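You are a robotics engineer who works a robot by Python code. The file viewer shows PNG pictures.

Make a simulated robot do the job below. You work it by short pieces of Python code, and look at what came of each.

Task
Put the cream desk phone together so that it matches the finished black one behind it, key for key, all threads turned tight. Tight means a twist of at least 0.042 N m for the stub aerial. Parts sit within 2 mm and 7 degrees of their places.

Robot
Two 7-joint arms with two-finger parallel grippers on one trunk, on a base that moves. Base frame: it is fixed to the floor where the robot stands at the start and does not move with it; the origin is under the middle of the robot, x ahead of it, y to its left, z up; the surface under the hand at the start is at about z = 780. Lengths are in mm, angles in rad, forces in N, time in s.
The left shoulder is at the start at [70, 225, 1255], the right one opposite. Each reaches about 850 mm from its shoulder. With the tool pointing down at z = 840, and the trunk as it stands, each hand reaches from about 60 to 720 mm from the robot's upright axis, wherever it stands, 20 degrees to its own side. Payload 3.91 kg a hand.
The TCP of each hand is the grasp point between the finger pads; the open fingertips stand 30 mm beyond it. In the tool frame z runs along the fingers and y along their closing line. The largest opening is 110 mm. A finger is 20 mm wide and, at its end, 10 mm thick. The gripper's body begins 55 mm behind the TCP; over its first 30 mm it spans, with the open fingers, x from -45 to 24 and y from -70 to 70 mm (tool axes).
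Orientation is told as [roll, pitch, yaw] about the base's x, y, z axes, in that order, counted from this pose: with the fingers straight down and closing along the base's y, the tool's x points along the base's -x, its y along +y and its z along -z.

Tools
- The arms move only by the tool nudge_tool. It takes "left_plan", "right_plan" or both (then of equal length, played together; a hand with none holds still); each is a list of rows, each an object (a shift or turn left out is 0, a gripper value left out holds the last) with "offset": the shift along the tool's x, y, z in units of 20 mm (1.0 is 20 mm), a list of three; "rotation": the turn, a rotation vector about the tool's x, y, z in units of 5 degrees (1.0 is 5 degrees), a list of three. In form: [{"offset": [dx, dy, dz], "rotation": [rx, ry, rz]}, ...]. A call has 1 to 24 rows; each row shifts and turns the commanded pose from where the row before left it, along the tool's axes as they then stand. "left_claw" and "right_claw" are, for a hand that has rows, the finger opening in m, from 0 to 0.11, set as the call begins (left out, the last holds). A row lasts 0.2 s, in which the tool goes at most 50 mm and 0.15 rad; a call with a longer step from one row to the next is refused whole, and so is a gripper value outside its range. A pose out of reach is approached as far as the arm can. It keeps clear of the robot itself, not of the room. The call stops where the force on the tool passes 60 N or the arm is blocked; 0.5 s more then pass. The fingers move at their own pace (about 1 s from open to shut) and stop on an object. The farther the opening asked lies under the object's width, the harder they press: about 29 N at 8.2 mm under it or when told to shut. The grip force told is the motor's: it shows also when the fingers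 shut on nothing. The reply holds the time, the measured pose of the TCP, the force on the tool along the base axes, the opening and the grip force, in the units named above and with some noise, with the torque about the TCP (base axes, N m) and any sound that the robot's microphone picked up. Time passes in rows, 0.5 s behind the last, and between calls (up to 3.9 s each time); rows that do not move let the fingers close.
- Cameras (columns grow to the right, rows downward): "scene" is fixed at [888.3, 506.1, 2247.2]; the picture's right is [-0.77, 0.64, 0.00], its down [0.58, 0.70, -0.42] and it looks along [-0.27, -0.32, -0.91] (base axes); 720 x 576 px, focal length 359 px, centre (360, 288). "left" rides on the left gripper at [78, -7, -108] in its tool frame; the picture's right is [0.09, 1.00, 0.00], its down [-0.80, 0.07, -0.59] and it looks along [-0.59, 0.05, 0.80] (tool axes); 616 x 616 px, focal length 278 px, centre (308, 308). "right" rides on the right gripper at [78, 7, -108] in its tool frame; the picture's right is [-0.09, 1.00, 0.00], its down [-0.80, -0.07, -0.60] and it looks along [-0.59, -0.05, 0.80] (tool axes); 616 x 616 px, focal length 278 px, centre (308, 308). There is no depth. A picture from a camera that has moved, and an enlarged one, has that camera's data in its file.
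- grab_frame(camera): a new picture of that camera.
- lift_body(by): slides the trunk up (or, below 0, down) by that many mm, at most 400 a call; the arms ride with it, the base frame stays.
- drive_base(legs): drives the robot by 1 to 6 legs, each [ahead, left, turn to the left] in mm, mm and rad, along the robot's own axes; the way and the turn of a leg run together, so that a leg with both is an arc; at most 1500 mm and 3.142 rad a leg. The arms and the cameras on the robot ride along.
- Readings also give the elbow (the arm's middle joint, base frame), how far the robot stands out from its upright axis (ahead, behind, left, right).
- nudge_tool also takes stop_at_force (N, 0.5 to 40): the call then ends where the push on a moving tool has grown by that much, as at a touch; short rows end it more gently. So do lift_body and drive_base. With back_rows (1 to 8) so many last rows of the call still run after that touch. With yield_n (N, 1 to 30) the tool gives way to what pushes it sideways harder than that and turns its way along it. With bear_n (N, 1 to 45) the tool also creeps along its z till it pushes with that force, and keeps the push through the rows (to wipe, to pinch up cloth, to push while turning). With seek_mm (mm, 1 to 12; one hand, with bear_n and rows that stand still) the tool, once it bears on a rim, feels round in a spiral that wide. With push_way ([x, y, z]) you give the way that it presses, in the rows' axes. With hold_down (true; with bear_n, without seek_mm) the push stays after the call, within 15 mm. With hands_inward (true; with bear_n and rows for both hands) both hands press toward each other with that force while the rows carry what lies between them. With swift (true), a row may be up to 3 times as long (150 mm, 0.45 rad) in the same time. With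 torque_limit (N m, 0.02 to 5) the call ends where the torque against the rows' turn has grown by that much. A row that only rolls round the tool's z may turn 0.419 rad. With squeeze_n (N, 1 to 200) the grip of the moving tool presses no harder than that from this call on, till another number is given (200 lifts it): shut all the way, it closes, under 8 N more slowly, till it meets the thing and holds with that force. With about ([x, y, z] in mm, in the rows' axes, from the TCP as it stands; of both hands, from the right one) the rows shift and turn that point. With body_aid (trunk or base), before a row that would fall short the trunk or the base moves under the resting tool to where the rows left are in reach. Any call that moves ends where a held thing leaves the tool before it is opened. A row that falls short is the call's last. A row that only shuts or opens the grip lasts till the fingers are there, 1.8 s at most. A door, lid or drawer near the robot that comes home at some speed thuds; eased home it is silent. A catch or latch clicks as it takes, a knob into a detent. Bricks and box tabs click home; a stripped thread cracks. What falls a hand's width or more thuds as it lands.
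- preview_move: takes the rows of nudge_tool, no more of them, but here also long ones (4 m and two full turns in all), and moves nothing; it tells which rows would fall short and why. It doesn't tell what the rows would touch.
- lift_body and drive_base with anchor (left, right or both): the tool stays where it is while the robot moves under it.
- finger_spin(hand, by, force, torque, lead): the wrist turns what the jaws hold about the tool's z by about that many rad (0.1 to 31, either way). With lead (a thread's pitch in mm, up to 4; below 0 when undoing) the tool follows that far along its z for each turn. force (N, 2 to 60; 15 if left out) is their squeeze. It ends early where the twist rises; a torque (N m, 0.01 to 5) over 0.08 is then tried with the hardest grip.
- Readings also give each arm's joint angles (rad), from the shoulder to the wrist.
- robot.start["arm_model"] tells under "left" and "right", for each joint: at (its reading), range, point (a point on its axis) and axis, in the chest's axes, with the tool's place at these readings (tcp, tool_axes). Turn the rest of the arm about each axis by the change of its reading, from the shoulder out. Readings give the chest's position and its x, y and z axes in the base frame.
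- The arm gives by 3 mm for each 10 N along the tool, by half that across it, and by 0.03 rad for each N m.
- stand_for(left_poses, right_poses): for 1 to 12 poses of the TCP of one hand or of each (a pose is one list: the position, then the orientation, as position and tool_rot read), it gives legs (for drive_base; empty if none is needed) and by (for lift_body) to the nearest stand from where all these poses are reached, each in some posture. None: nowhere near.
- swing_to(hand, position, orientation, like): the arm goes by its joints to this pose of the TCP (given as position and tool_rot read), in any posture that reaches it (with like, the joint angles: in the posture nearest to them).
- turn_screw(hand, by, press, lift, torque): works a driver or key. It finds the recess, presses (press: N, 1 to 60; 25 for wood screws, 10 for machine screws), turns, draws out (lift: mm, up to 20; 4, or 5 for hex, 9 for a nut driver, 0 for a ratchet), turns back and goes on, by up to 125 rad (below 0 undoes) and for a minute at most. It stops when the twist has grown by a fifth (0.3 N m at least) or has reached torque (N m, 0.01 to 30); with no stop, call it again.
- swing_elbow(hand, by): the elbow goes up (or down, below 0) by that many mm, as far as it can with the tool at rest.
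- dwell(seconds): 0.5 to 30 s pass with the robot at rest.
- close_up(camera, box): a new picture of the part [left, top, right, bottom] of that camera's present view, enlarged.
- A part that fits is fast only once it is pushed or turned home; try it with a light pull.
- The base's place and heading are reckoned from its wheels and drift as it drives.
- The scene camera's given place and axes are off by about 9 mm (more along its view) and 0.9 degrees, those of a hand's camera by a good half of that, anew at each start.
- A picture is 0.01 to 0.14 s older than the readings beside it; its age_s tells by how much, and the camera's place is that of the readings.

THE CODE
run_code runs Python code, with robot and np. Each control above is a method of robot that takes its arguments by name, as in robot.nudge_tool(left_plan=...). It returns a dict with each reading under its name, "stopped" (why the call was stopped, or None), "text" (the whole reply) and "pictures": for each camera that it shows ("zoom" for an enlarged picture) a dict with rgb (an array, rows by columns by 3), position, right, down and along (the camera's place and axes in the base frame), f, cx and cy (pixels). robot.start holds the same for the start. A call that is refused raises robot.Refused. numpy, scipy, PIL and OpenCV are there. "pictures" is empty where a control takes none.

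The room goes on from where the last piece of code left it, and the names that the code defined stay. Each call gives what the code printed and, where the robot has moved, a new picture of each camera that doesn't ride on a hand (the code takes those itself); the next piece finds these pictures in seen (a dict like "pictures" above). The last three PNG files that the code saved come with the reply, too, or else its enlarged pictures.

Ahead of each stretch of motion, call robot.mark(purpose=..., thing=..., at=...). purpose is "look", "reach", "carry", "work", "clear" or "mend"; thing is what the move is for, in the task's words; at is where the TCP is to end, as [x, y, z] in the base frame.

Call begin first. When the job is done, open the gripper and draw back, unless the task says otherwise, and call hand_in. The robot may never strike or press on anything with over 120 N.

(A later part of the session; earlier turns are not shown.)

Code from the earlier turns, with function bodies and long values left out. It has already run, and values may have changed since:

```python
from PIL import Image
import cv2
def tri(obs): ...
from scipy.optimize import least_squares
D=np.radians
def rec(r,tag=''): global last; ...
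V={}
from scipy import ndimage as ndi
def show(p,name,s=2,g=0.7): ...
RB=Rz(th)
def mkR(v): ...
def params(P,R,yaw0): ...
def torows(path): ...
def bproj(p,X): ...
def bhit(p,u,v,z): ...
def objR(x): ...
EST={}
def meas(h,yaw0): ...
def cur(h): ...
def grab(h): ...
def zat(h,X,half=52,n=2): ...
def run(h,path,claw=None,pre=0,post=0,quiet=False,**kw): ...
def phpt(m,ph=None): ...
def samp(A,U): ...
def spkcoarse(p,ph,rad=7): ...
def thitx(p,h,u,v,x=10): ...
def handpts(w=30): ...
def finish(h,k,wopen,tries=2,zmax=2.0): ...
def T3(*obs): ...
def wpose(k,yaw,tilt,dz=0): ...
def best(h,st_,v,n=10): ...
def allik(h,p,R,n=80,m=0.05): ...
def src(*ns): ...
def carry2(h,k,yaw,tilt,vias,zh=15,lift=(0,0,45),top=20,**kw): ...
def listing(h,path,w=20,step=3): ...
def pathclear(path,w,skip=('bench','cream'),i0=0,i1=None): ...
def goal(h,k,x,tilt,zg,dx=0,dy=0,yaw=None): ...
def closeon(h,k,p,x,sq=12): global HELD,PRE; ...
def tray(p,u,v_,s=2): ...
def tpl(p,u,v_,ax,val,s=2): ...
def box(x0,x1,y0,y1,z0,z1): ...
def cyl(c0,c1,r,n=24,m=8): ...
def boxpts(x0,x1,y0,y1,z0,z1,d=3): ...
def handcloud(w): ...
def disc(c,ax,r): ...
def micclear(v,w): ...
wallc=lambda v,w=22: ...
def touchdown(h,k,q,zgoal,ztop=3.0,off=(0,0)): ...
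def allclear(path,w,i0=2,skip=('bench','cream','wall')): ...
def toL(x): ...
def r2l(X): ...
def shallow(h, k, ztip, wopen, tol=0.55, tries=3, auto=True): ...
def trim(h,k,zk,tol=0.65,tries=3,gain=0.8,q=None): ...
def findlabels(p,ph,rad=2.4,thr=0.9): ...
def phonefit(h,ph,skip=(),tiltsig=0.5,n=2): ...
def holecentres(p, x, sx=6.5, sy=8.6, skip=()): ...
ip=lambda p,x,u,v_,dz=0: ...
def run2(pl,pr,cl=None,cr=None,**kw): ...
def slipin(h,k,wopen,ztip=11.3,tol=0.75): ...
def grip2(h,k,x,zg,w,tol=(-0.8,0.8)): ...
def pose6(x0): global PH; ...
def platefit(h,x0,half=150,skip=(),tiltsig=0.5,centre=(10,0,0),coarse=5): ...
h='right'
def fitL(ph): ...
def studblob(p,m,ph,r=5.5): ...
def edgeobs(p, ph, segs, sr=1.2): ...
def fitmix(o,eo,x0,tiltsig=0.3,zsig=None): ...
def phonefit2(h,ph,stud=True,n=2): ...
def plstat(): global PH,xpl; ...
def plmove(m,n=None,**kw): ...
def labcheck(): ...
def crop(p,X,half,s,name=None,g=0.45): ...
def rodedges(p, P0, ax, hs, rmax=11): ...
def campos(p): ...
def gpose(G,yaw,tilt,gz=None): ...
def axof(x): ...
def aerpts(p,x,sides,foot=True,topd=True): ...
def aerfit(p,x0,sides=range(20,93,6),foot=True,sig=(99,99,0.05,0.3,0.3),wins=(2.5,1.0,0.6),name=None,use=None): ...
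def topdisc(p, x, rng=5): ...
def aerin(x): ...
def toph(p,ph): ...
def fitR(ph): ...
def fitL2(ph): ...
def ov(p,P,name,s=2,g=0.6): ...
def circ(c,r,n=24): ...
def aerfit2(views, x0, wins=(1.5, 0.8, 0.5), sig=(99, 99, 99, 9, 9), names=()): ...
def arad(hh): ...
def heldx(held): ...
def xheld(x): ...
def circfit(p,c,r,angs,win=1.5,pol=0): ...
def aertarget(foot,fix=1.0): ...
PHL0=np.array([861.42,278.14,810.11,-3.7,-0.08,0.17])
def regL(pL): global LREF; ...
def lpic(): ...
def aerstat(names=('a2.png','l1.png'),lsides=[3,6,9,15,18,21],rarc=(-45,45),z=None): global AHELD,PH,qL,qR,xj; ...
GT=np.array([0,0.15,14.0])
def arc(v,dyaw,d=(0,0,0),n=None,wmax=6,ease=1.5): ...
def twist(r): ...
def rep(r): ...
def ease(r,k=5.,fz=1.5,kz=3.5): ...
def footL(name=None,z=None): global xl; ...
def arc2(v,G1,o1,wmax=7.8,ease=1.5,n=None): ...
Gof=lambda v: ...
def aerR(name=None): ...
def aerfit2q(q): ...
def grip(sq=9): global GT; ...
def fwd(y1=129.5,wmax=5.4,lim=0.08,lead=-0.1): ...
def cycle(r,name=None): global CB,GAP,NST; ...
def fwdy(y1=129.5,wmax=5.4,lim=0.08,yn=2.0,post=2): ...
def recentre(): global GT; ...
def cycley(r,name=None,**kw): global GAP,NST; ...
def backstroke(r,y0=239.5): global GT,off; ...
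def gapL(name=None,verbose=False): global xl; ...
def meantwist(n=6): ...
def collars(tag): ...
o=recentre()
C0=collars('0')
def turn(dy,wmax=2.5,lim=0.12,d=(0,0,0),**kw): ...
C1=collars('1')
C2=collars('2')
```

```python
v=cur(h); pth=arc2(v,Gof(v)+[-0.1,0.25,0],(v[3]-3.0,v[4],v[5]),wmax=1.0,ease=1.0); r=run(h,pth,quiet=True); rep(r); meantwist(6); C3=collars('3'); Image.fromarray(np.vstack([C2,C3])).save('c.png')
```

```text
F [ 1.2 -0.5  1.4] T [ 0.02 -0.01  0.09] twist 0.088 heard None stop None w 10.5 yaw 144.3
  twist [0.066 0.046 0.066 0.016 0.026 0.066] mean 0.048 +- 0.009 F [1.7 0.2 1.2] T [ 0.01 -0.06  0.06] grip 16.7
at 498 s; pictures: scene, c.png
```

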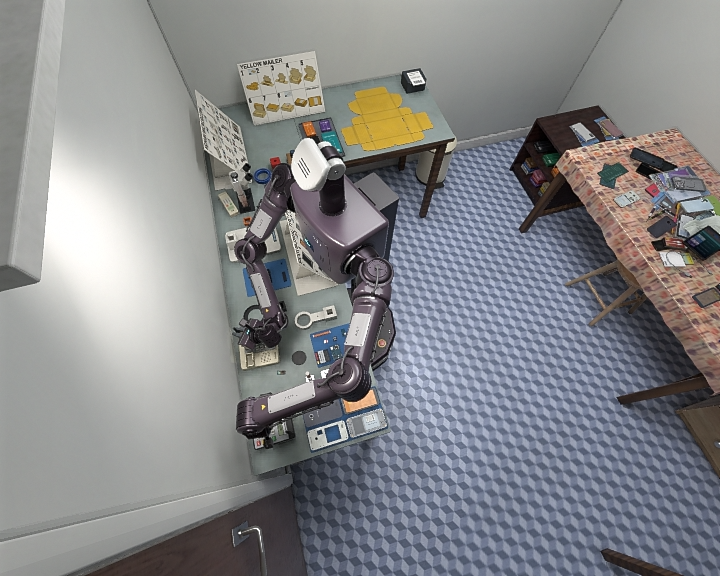

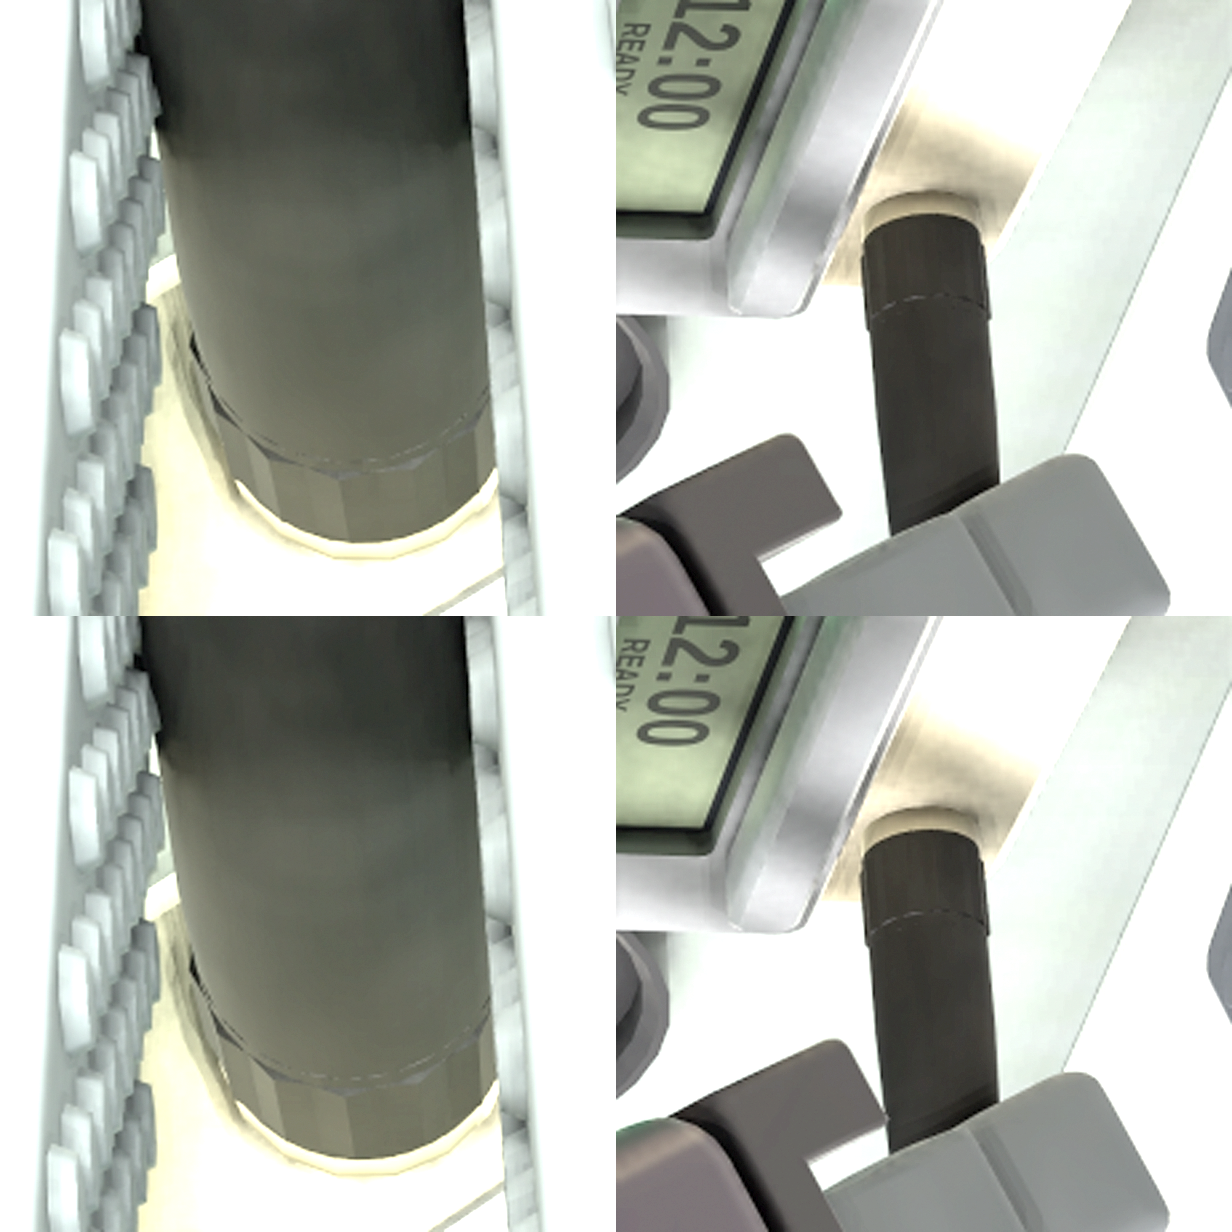

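```python
v=cur(h); pth=arc2(v,Gof(v)+[0.25,0.05,0.1],(v[3]-5.0,v[4],v[5]),wmax=1.3,ease=1.0); r=run(h,pth,quiet=True); rep(r); meantwist(6); C4=collars('4'); Image.fromarray(np.vstack([C3,C4])).save('c.png')
```

```text
F [ 1.1 -1.9  1. ] T [-0.01 -0.04 -0.01] twist 0.004 heard None stop None w 10.6 yaw 139.3
  twist [0.015 0.095 0.035 0.015 0.025 0.035] mean 0.037 +- 0.012 F [ 0.8 -2.6  1.6] T [-0.01 -0.04  0.01] grip 17.2
at 503 s; pictures: scene, c.png
```

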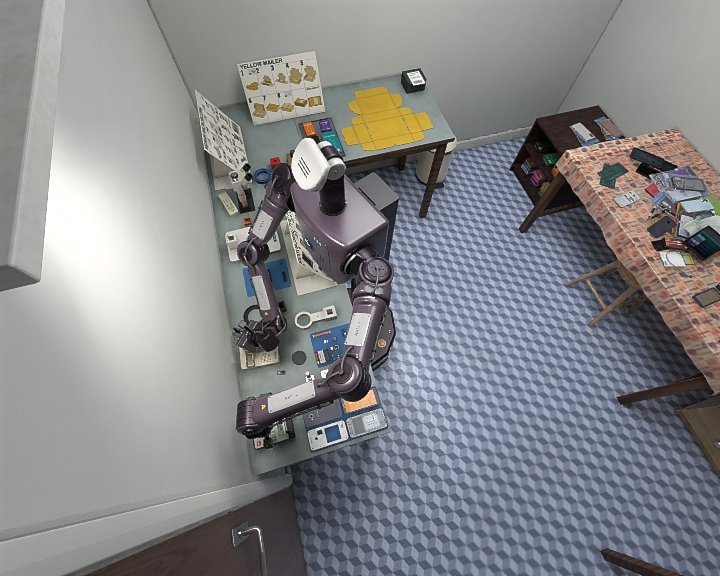

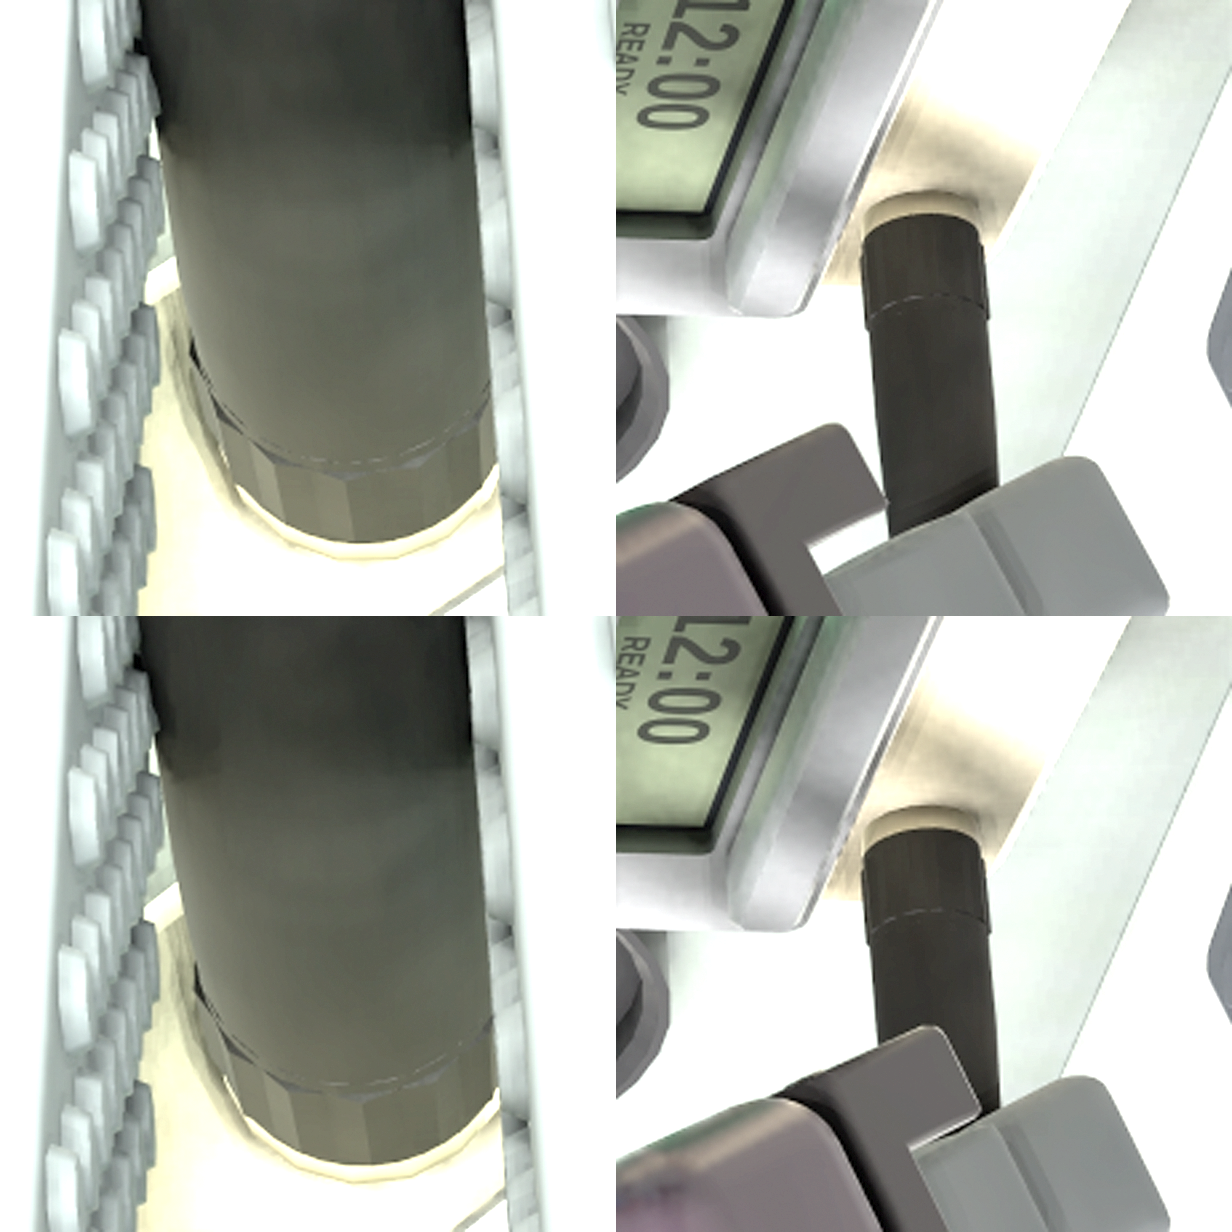

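```python
o=recentre(); v=cur(h); pth=arc2(v,Gof(v),(v[3]-4.0,v[4],v[5]),n=8,ease=0.5)
rows=[{'offset':[0,0,0],'rotation':q['rotation']} for q in torows(pth)]
r=rec(robot.nudge_tool(right_plan=rows,about=[float(x) for x in GT],torque_limit=0.045),h); EST[h]=meas(h,v[3]) if r['stopped'] else pth[-1]; rep(r); meantwist(4); C5=collars('5'); Image.fromarray(np.vstack([C4,C5])).save('c.png')
```

```text
F [-0.4 -0.1 -0.1] T [ 0.05 -0.02 -0.01] twist -0.006 heard None stop stopped in row 5 (right hand): the torque grew by the amount asked; the commanded pose is now the measured one w 10.8 yaw 137.6
  twist [-0.036 -0.016 -0.066 -0.006] mean -0.031 +- 0.013 F [-0.8  0.9  0.3] T [ 0.04 -0.   -0.02] grip 16.9
at 506 s; pictures: scene, c.png
```

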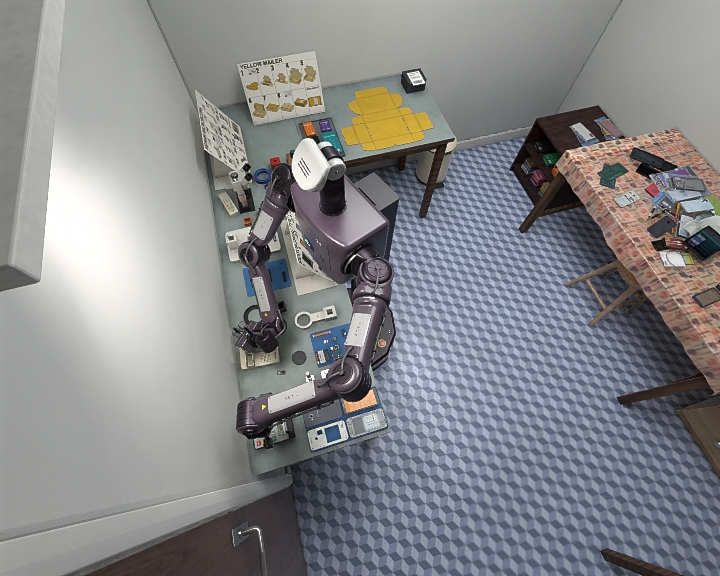

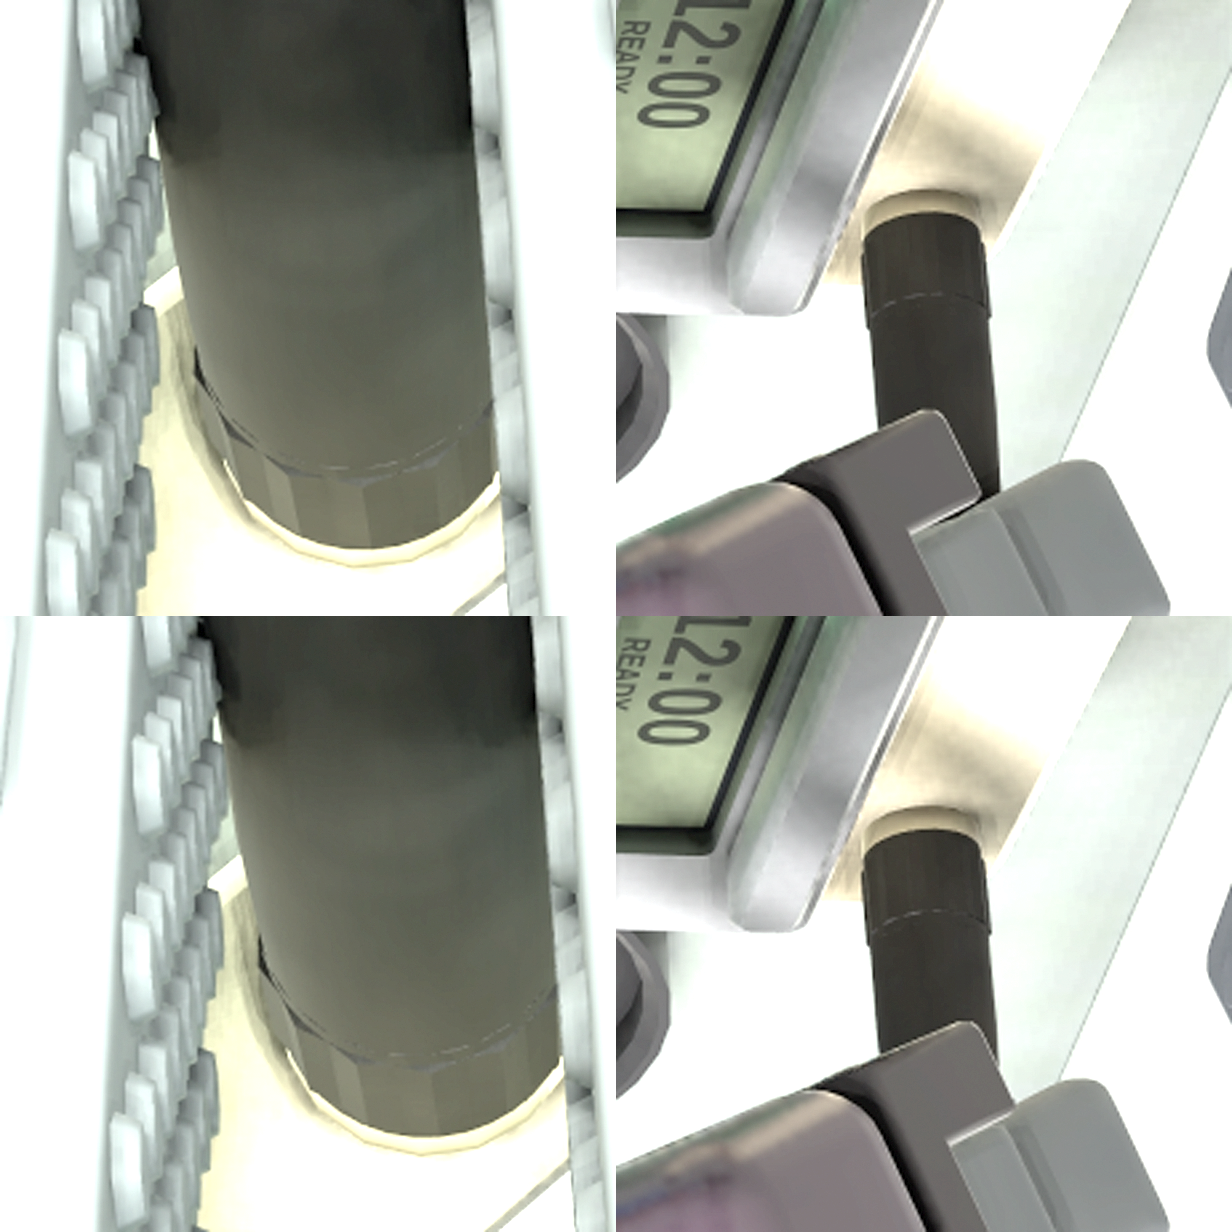

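```python
v=cur(h); pth=arc2(v,Gof(v),(v[3]-3.5,v[4],v[5]),wmax=1.2,ease=1.0); r=run(h,pth,quiet=True); rep(r); meantwist(5); C6=collars('6'); Image.fromarray(np.vstack([C5,C6])).save('c.png'); print(cur(h).round(1))
```

```text
F [ 1.6 -1.   0.9] T [-0.01 -0.01  0.1 ] twist 0.102 heard None stop None w 10.8 yaw 134.2
  twist [0.044 0.034 0.064 0.024 0.014] mean 0.036 +- 0.009 F [2.2 0.2 1.8] T [ 0.   -0.07  0.05] grip 17.2
[942.7 241.7 869.1 134.2 -56.1   0.5]
at 510 s; pictures: scene, c.png
```

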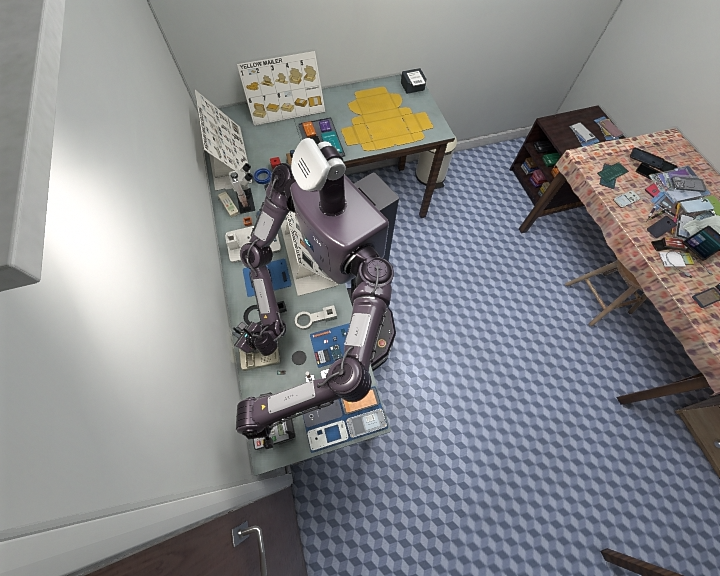

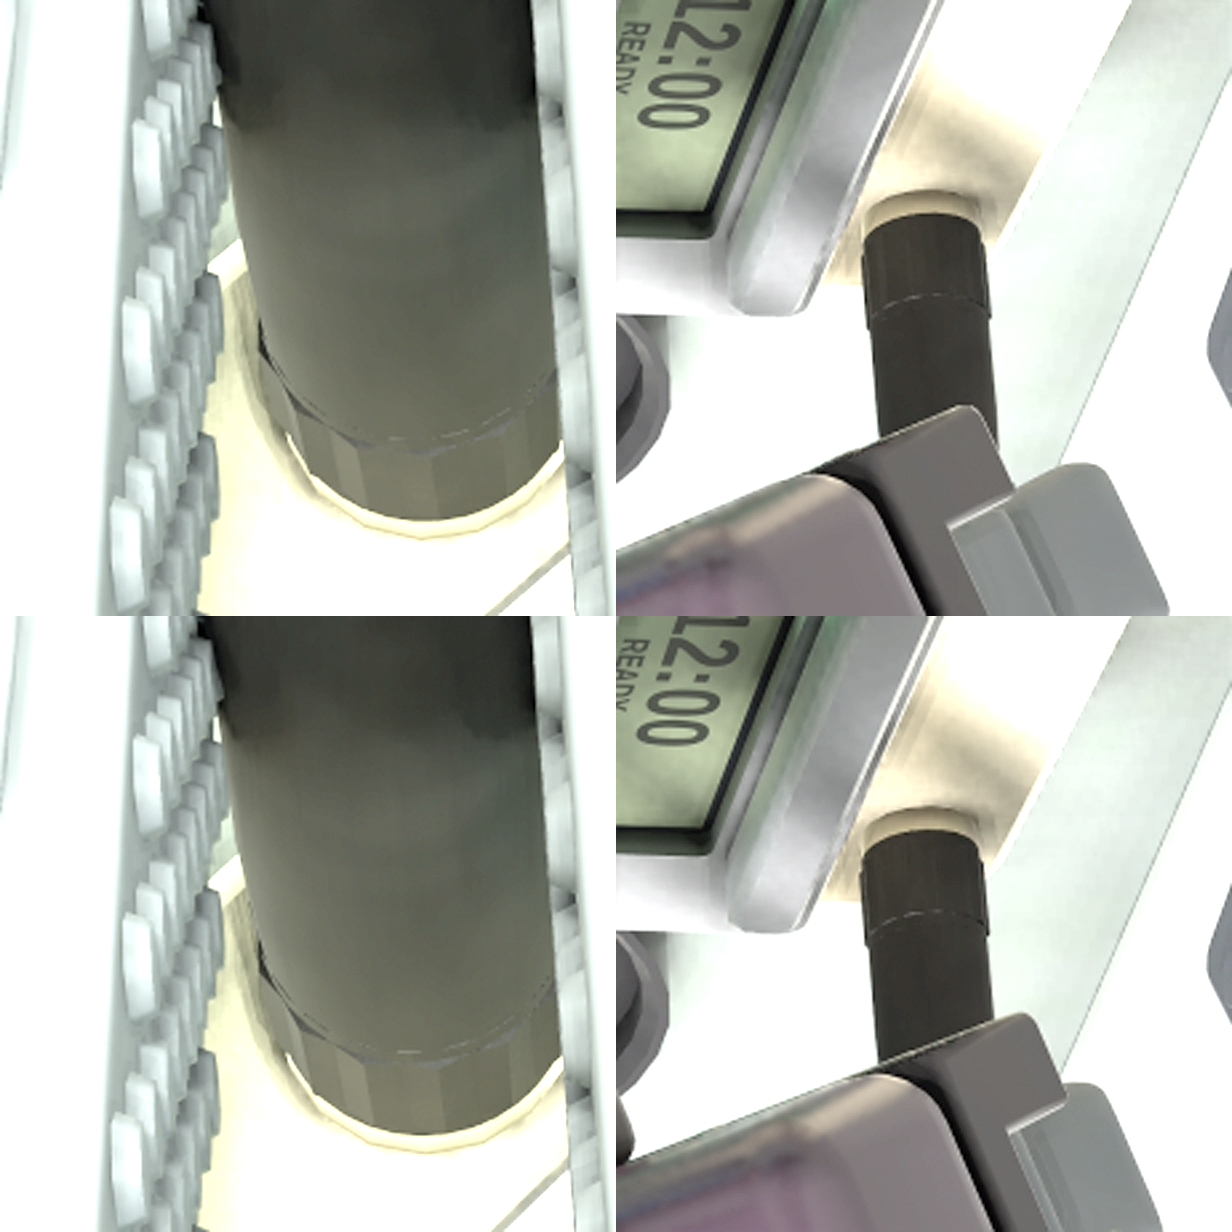

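```python
def facet(p):
    Pt=np.array(p['Pt'])@RB; Rt=RB.T@np.array(p['Rt']); G=Pt+Rt@np.array([0,0.1,12.5]); x=np.r_[G-[0,0,46.5],0,0]
    Gi=ndi.gaussian_filter(p['rgb'].astype(float).sum(2),1.5); o=campos(p); e1=(o-x[:3])*[1,1,0]; e1/=np.linalg.norm(e1); e2=np.cross([0,0,1],e1)
    c=x[:3].copy()
    for win in(4,1.0):
        th=D(np.arange(-45,46,3.)); n=np.cos(th)[:,None]*e1+np.sin(th)[:,None]*e2; t=np.arange(-win,win,0.02); pts=[]
        for nn in n:
            g=samp(Gi,bproj(p,c+(6.5+t)[:,None]*nn)); i=np.argmax(g>260); pts.append(c+(6.5+t[i])*nn)
        pts=np.array(pts); c[:2]=least_squares(lambda y:np.linalg.norm(pts[:,:2]-y,axis=1)-6.5,c[:2],loss='soft_l1',f_scale=0.05).x
    az0=np.degrees(np.arctan2(e1[1],e1[0])); a=np.arange(-50,50,0.1); n=np.c_[np.cos(D(az0+a)),np.sin(D(az0+a)),0*a]
    pr=np.mean([samp(Gi,bproj(p,c+6.55*n+[0,0,hh])) for hh in np.arange(3,9.1,0.5)],0); d=ndi.gaussian_filter1d(np.gradient(pr),3)
    from scipy.signal import find_peaks
    pk,_=find_peaks(-d,height=0.3*(-d).max(),distance=80); return (az0+a[pk]).round(1),round(params(Pt,Rt,150)[3],1)
for k in '0123456': print(k,facet(V['cR'+k]))
```

```text
0 (array([141.6, 168.3, 205.4]), np.float64(159.6))
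1 (array([111.6, 138.6, 201.7]), np.float64(147.7))
2 (array([111.6, 138.5, 176.8]), np.float64(147.2))
3 (array([111.6, 138.4]), np.float64(144.3))
4 (array([112. , 138.8]), np.float64(139.3))
5 (array([112.3, 139. , 176.6]), np.float64(137.6))
6 (array([112.4, 139.1]), np.float64(134.2))
at 510 s; pictures: none, as the robot has not moved
```

```python
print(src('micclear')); show(V['R8h'],'a1.png',s=1.6); show(V['RCh'],'a2.png',s=1.6); show(V['R8b'],'a3.png',s=1.6)
for k in['R8h','RCh','R8b','R8','RC','Rg1']: print(k,campos(V[k]).round(0),round(V[k]['f']))
```

```text
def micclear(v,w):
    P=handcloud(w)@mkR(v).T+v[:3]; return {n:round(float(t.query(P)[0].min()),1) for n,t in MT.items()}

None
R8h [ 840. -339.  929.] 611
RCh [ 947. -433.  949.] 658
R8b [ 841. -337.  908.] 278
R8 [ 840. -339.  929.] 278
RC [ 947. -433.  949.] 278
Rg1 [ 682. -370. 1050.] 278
at 510 s; pictures: a1.png, a2.png, a3.png
```

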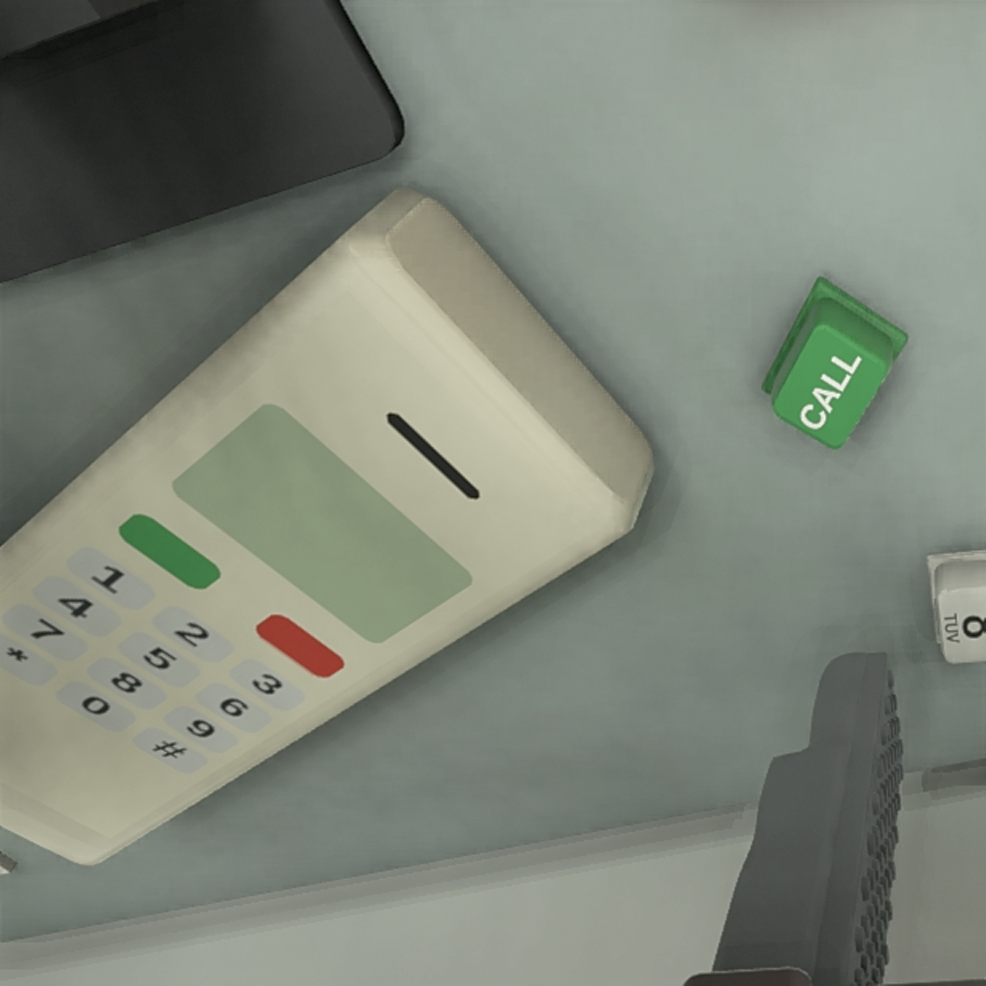

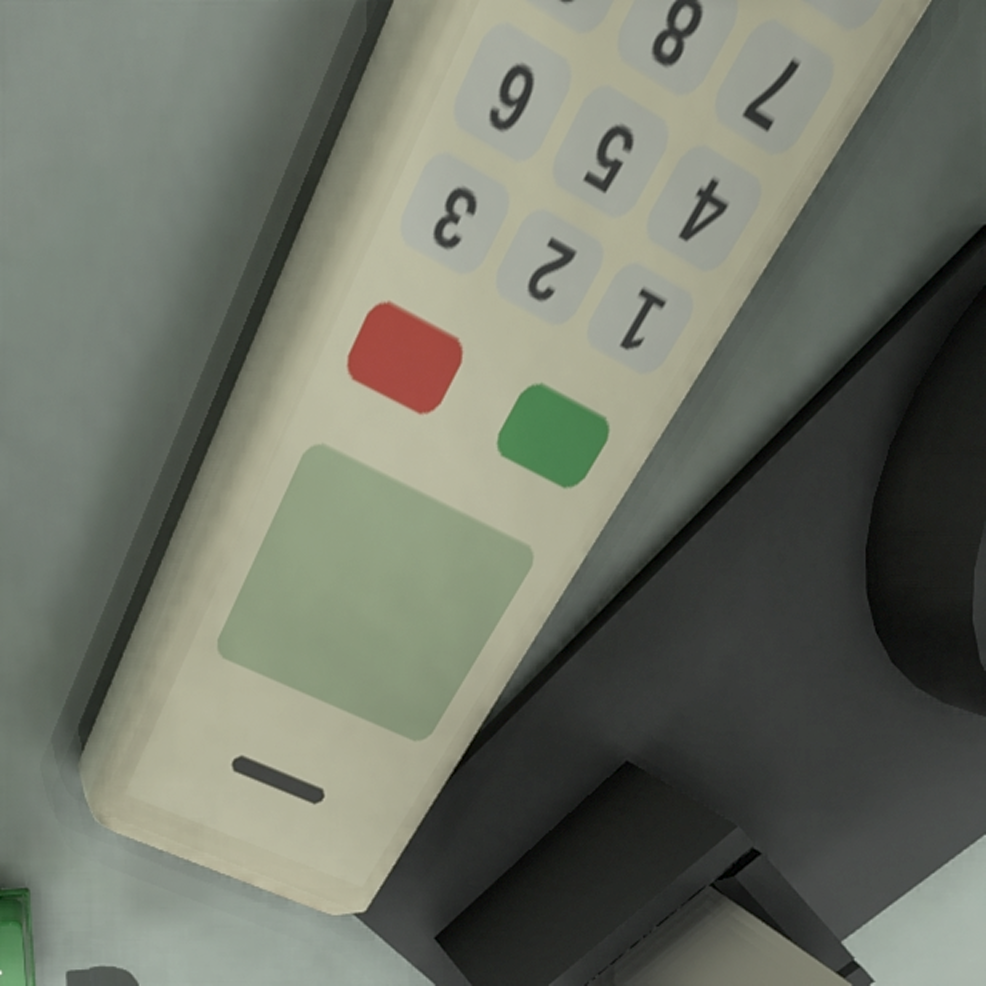

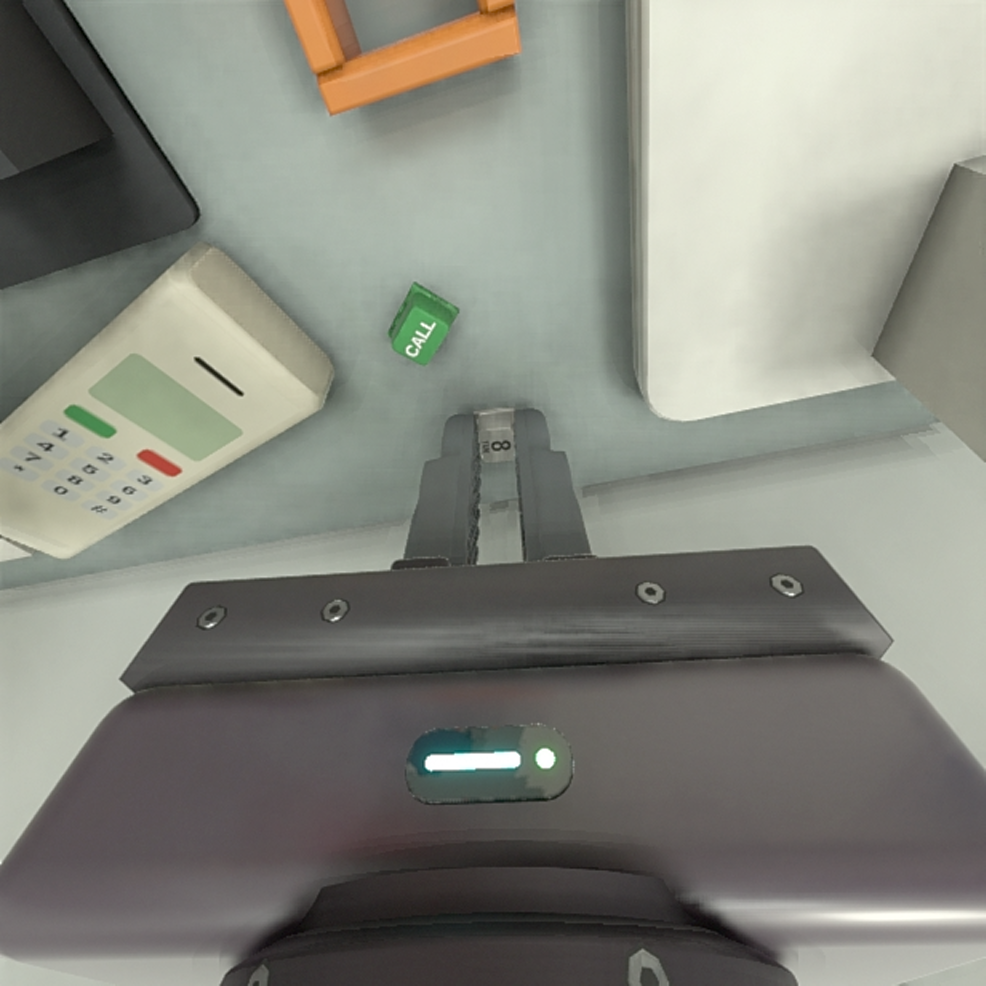

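```python
S=1.6
fe={'slot':((433,456),(278,780)),'green':((169,551),(553,435)),'red':((300,646),(405,357)),'1':((108,579),(642,319)),'2':((192,634),(550,268)),'3':((267,684),(454,217)),'5':((159,658),(610,158)),'6':((234,707),(512,96)),'4':((74,607),(704,209))}
HF={}
for k,(a,b) in fe.items():
    X,e=tri([(V['R8h'],a[0]/S,a[1]/S),(V['RCh'],b[0]/S,b[1]/S)]); HF[k]=X@RB; print(k,HF[k].round(1),e)
show(grab('left'),'l1.png',s=1.6); show(V['RC'],'a2.png',s=1.6); show(V['Rg1'],'a3.png',s=1.6)
```

```text
slot [ 888.3 -422.7  801.2] [1.2, 1.2]
green [ 891.1 -469.2  801.1] [1.3, 1.3]
red [ 910.6 -463.5  801.5] [1.2, 1.2]
1 [ 892.4 -481.3  801.7] [1.3, 1.3]
2 [ 904.1 -477.8  801.6] [1.3, 1.3]
3 [ 915.7 -474.2  801.8] [1.2, 1.2]
5 [ 906.5 -486.7  801.7] [1.2, 1.2]
6 [ 918.4 -483.4  801.8] [1.2, 1.2]
4 [ 895.1 -490.4  801.8] [1.4, 1.4]
at 510 s; pictures: l1.png, a2.png, a3.png
```

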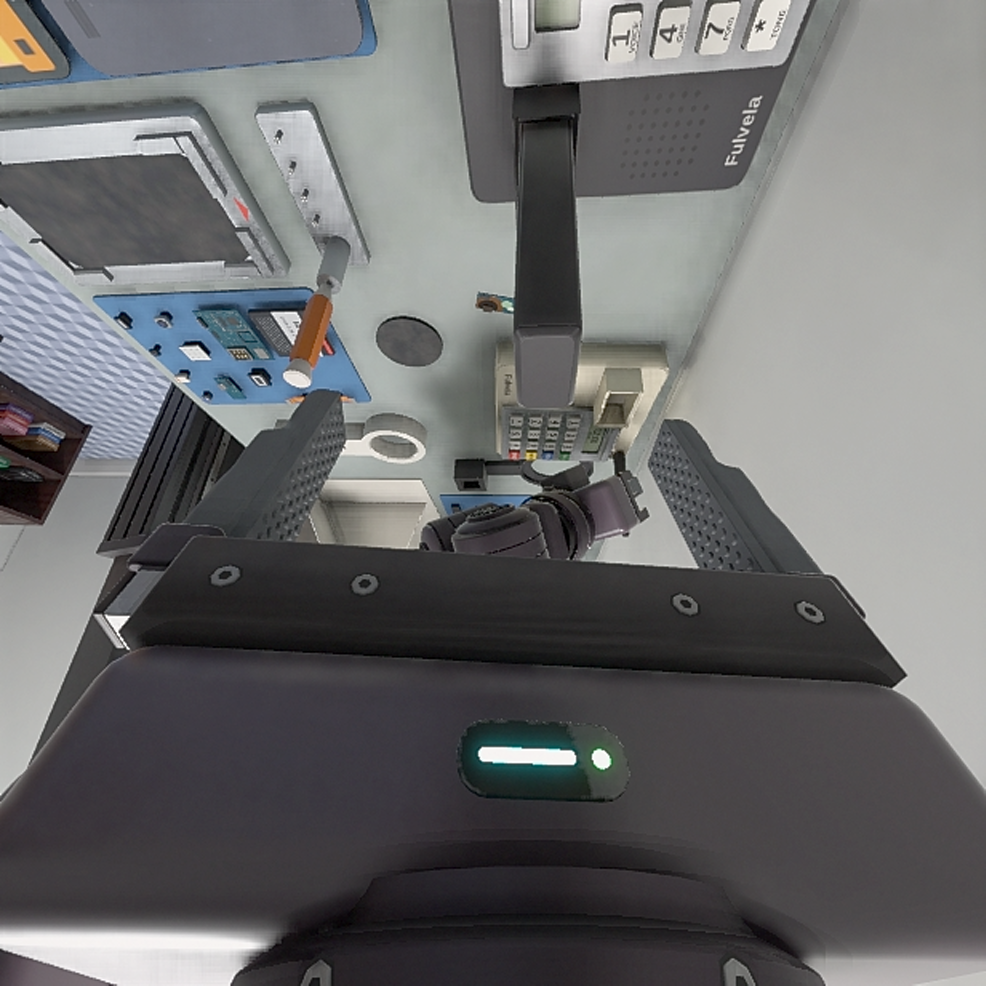

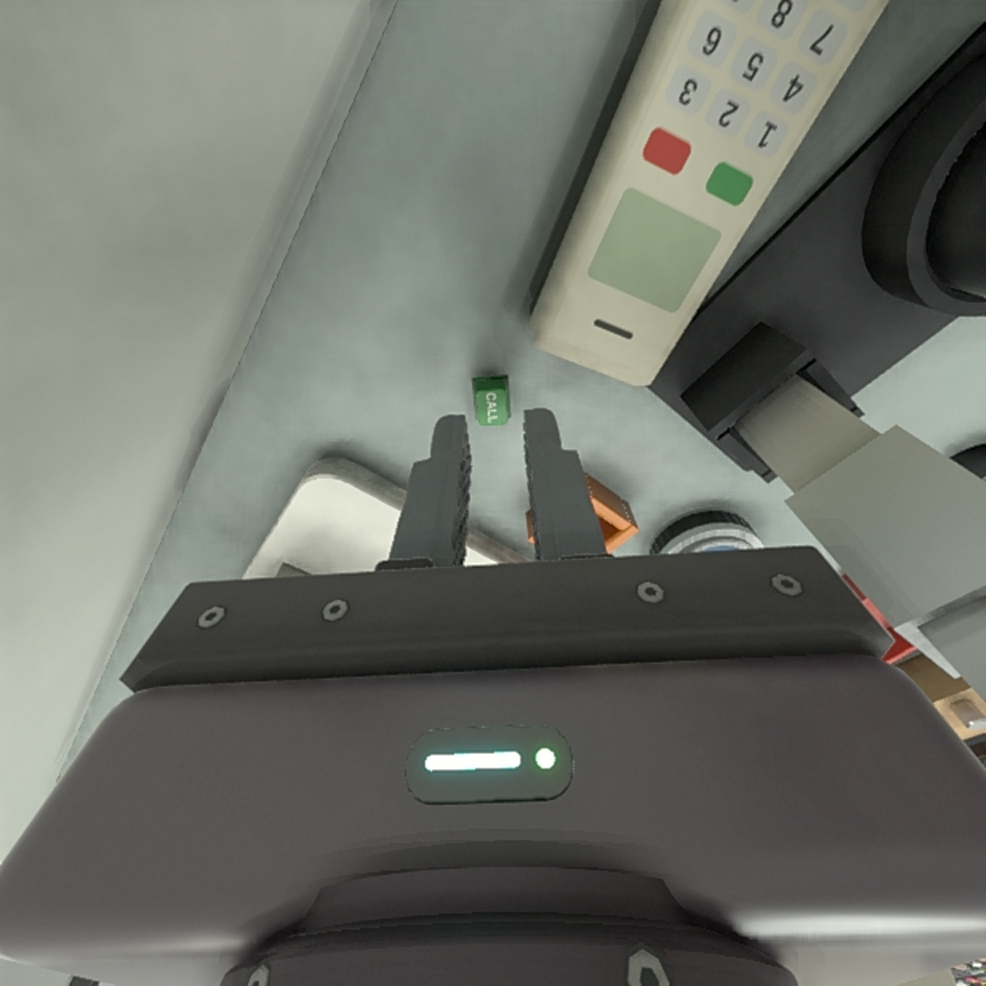

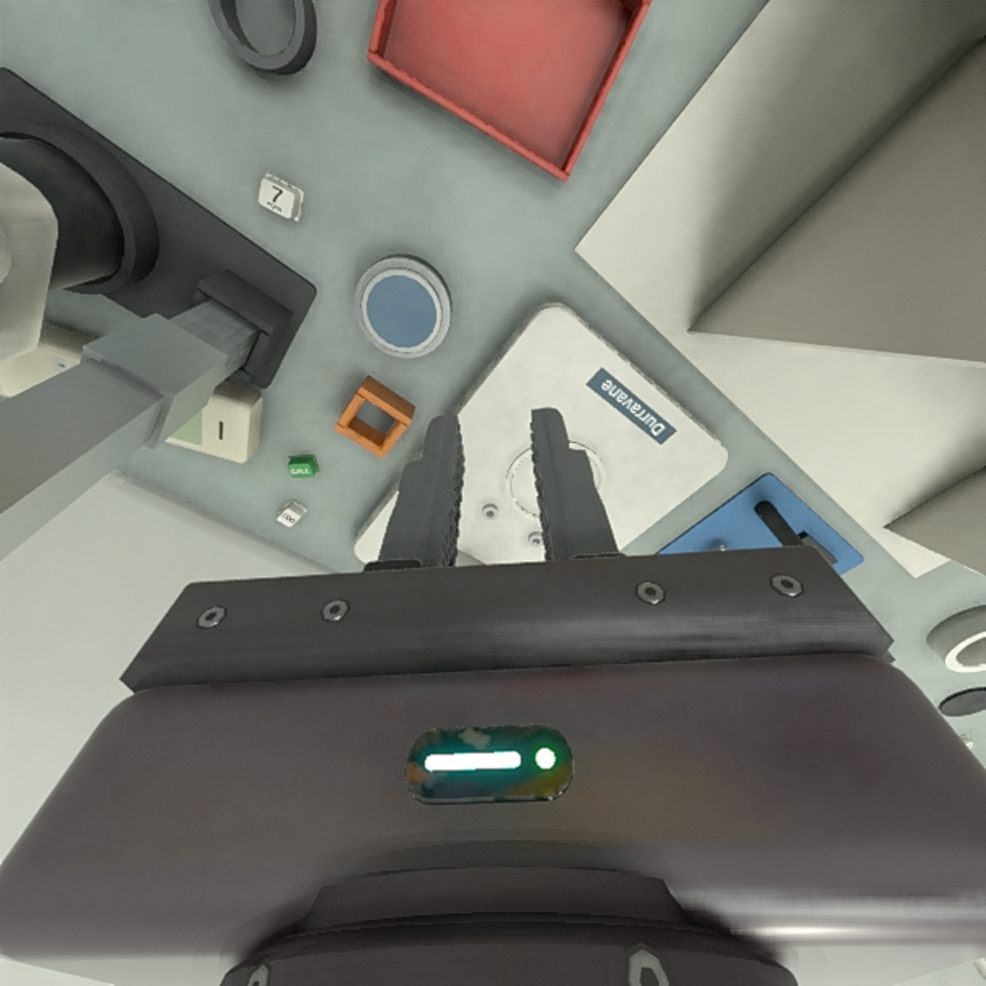

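```python
HS=np.array([888.3,-422.7,801.7,105.9,0,0])
def inHS(X,x=None): x=HS if x is None else x; return (np.asarray(X)-x[:3])@objR(x)
for k in HF: print(k,inHS(HF[k]).round(1))
def rect(p,x,z,xr=(-150,30),yr=(-40,40),ppm=6):
    xs=np.arange(xr[1],xr[0],-1/ppm); ys=np.arange(yr[1],yr[0],-1/ppm); M=np.stack(np.broadcast_arrays(xs[:,None],ys[None],z),-1); U=bproj(p,M.reshape(-1,3)@objR(x).T+x[:3]).reshape(len(xs),len(ys),2)
    im=cv2.remap(p['rgb'],(U[...,0]-.5).astype(np.float32),(U[...,1]-.5).astype(np.float32),cv2.INTER_CUBIC); im=(255*(im/255.)**0.7).astype(np.uint8)
    for gx in range(xr[0],xr[1],10): j=int((xr[1]-gx)*ppm); im[min(j,len(xs)-1),::4]=(255,0,0) if gx else (0,0,255)
    for gy in range(yr[0],yr[1],10): j=int((yr[1]-gy)*ppm); im[::4,min(j,len(ys)-1)]=(255,0,0) if gy else (0,0,255)
    return im
Image.fromarray(np.hstack([rect(V['R8'],HS,0),rect(V['RC'],HS,0),rect(V['R8b'],HS,0)])).save('a1.png')
for k,pts in(('R8h',[(405,187),(430,197),(387,240),(622,502),(654,465),(632,528),(90,864),(345,232)]),):
    for uv in pts: print(uv,[inHS(bhit(V[k],uv[0]/1.6,uv[1]/1.6,801.7+z)).round(1).tolist() for z in(-22,-18,-4,0)])
```

```text
slot [ 0.  -0.1 -0.5]
green [-45.5  10.   -0.6]
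red [-45.4 -10.3  -0.2]
1 [-57.4  12.1   0. ]
2 [-57.3  -0.1  -0.1]
3 [-57.1 -12.2   0.1]
5 [-66.5  -0.    0. ]
6 [-66.6 -12.3   0.1]
4 [-67.   12.    0.1]
(405, 187) [[12.2, 23.6, -22.0], [14.3, 23.6, -18.0], [22.0, 23.6, -4.0], [24.2, 23.6, 0.0]]
(430, 197) [[14.0, 21.2, -22.0], [16.1, 21.3, -18.0], [23.6, 21.4, -4.0], [25.7, 21.5, 0.0]]
(387, 240) [[4.6, 20.8, -22.0], [7.0, 20.9, -18.0], [15.3, 21.1, -4.0], [17.7, 21.2, 0.0]]
(622, 502) [[3.2, -24.3, -22.0], [5.7, -23.1, -18.0], [14.1, -18.6, -4.0], [16.6, -17.3, 0.0]]
(654, 465) [[12.5, -22.2, -22.0], [14.6, -21.0, -18.0], [22.3, -16.7, -4.0], [24.4, -15.5, 0.0]]
(632, 528) [[1.1, -28.8, -22.0], [3.6, -27.4, -18.0], [12.3, -22.5, -4.0], [14.8, -21.1, 0.0]]
(90, 864) [[-172.4, -28.5, -22.0], [-165.3, -27.1, -18.0], [-140.3, -22.3, -4.0], [-133.2, -20.9, 0.0]]
(345, 232) [[0.6, 24.3, -22.0], [3.1, 24.3, -18.0], [11.8, 24.2, -4.0], [14.3, 24.2, 0.0]]
at 510 s; pictures: a1.png
```

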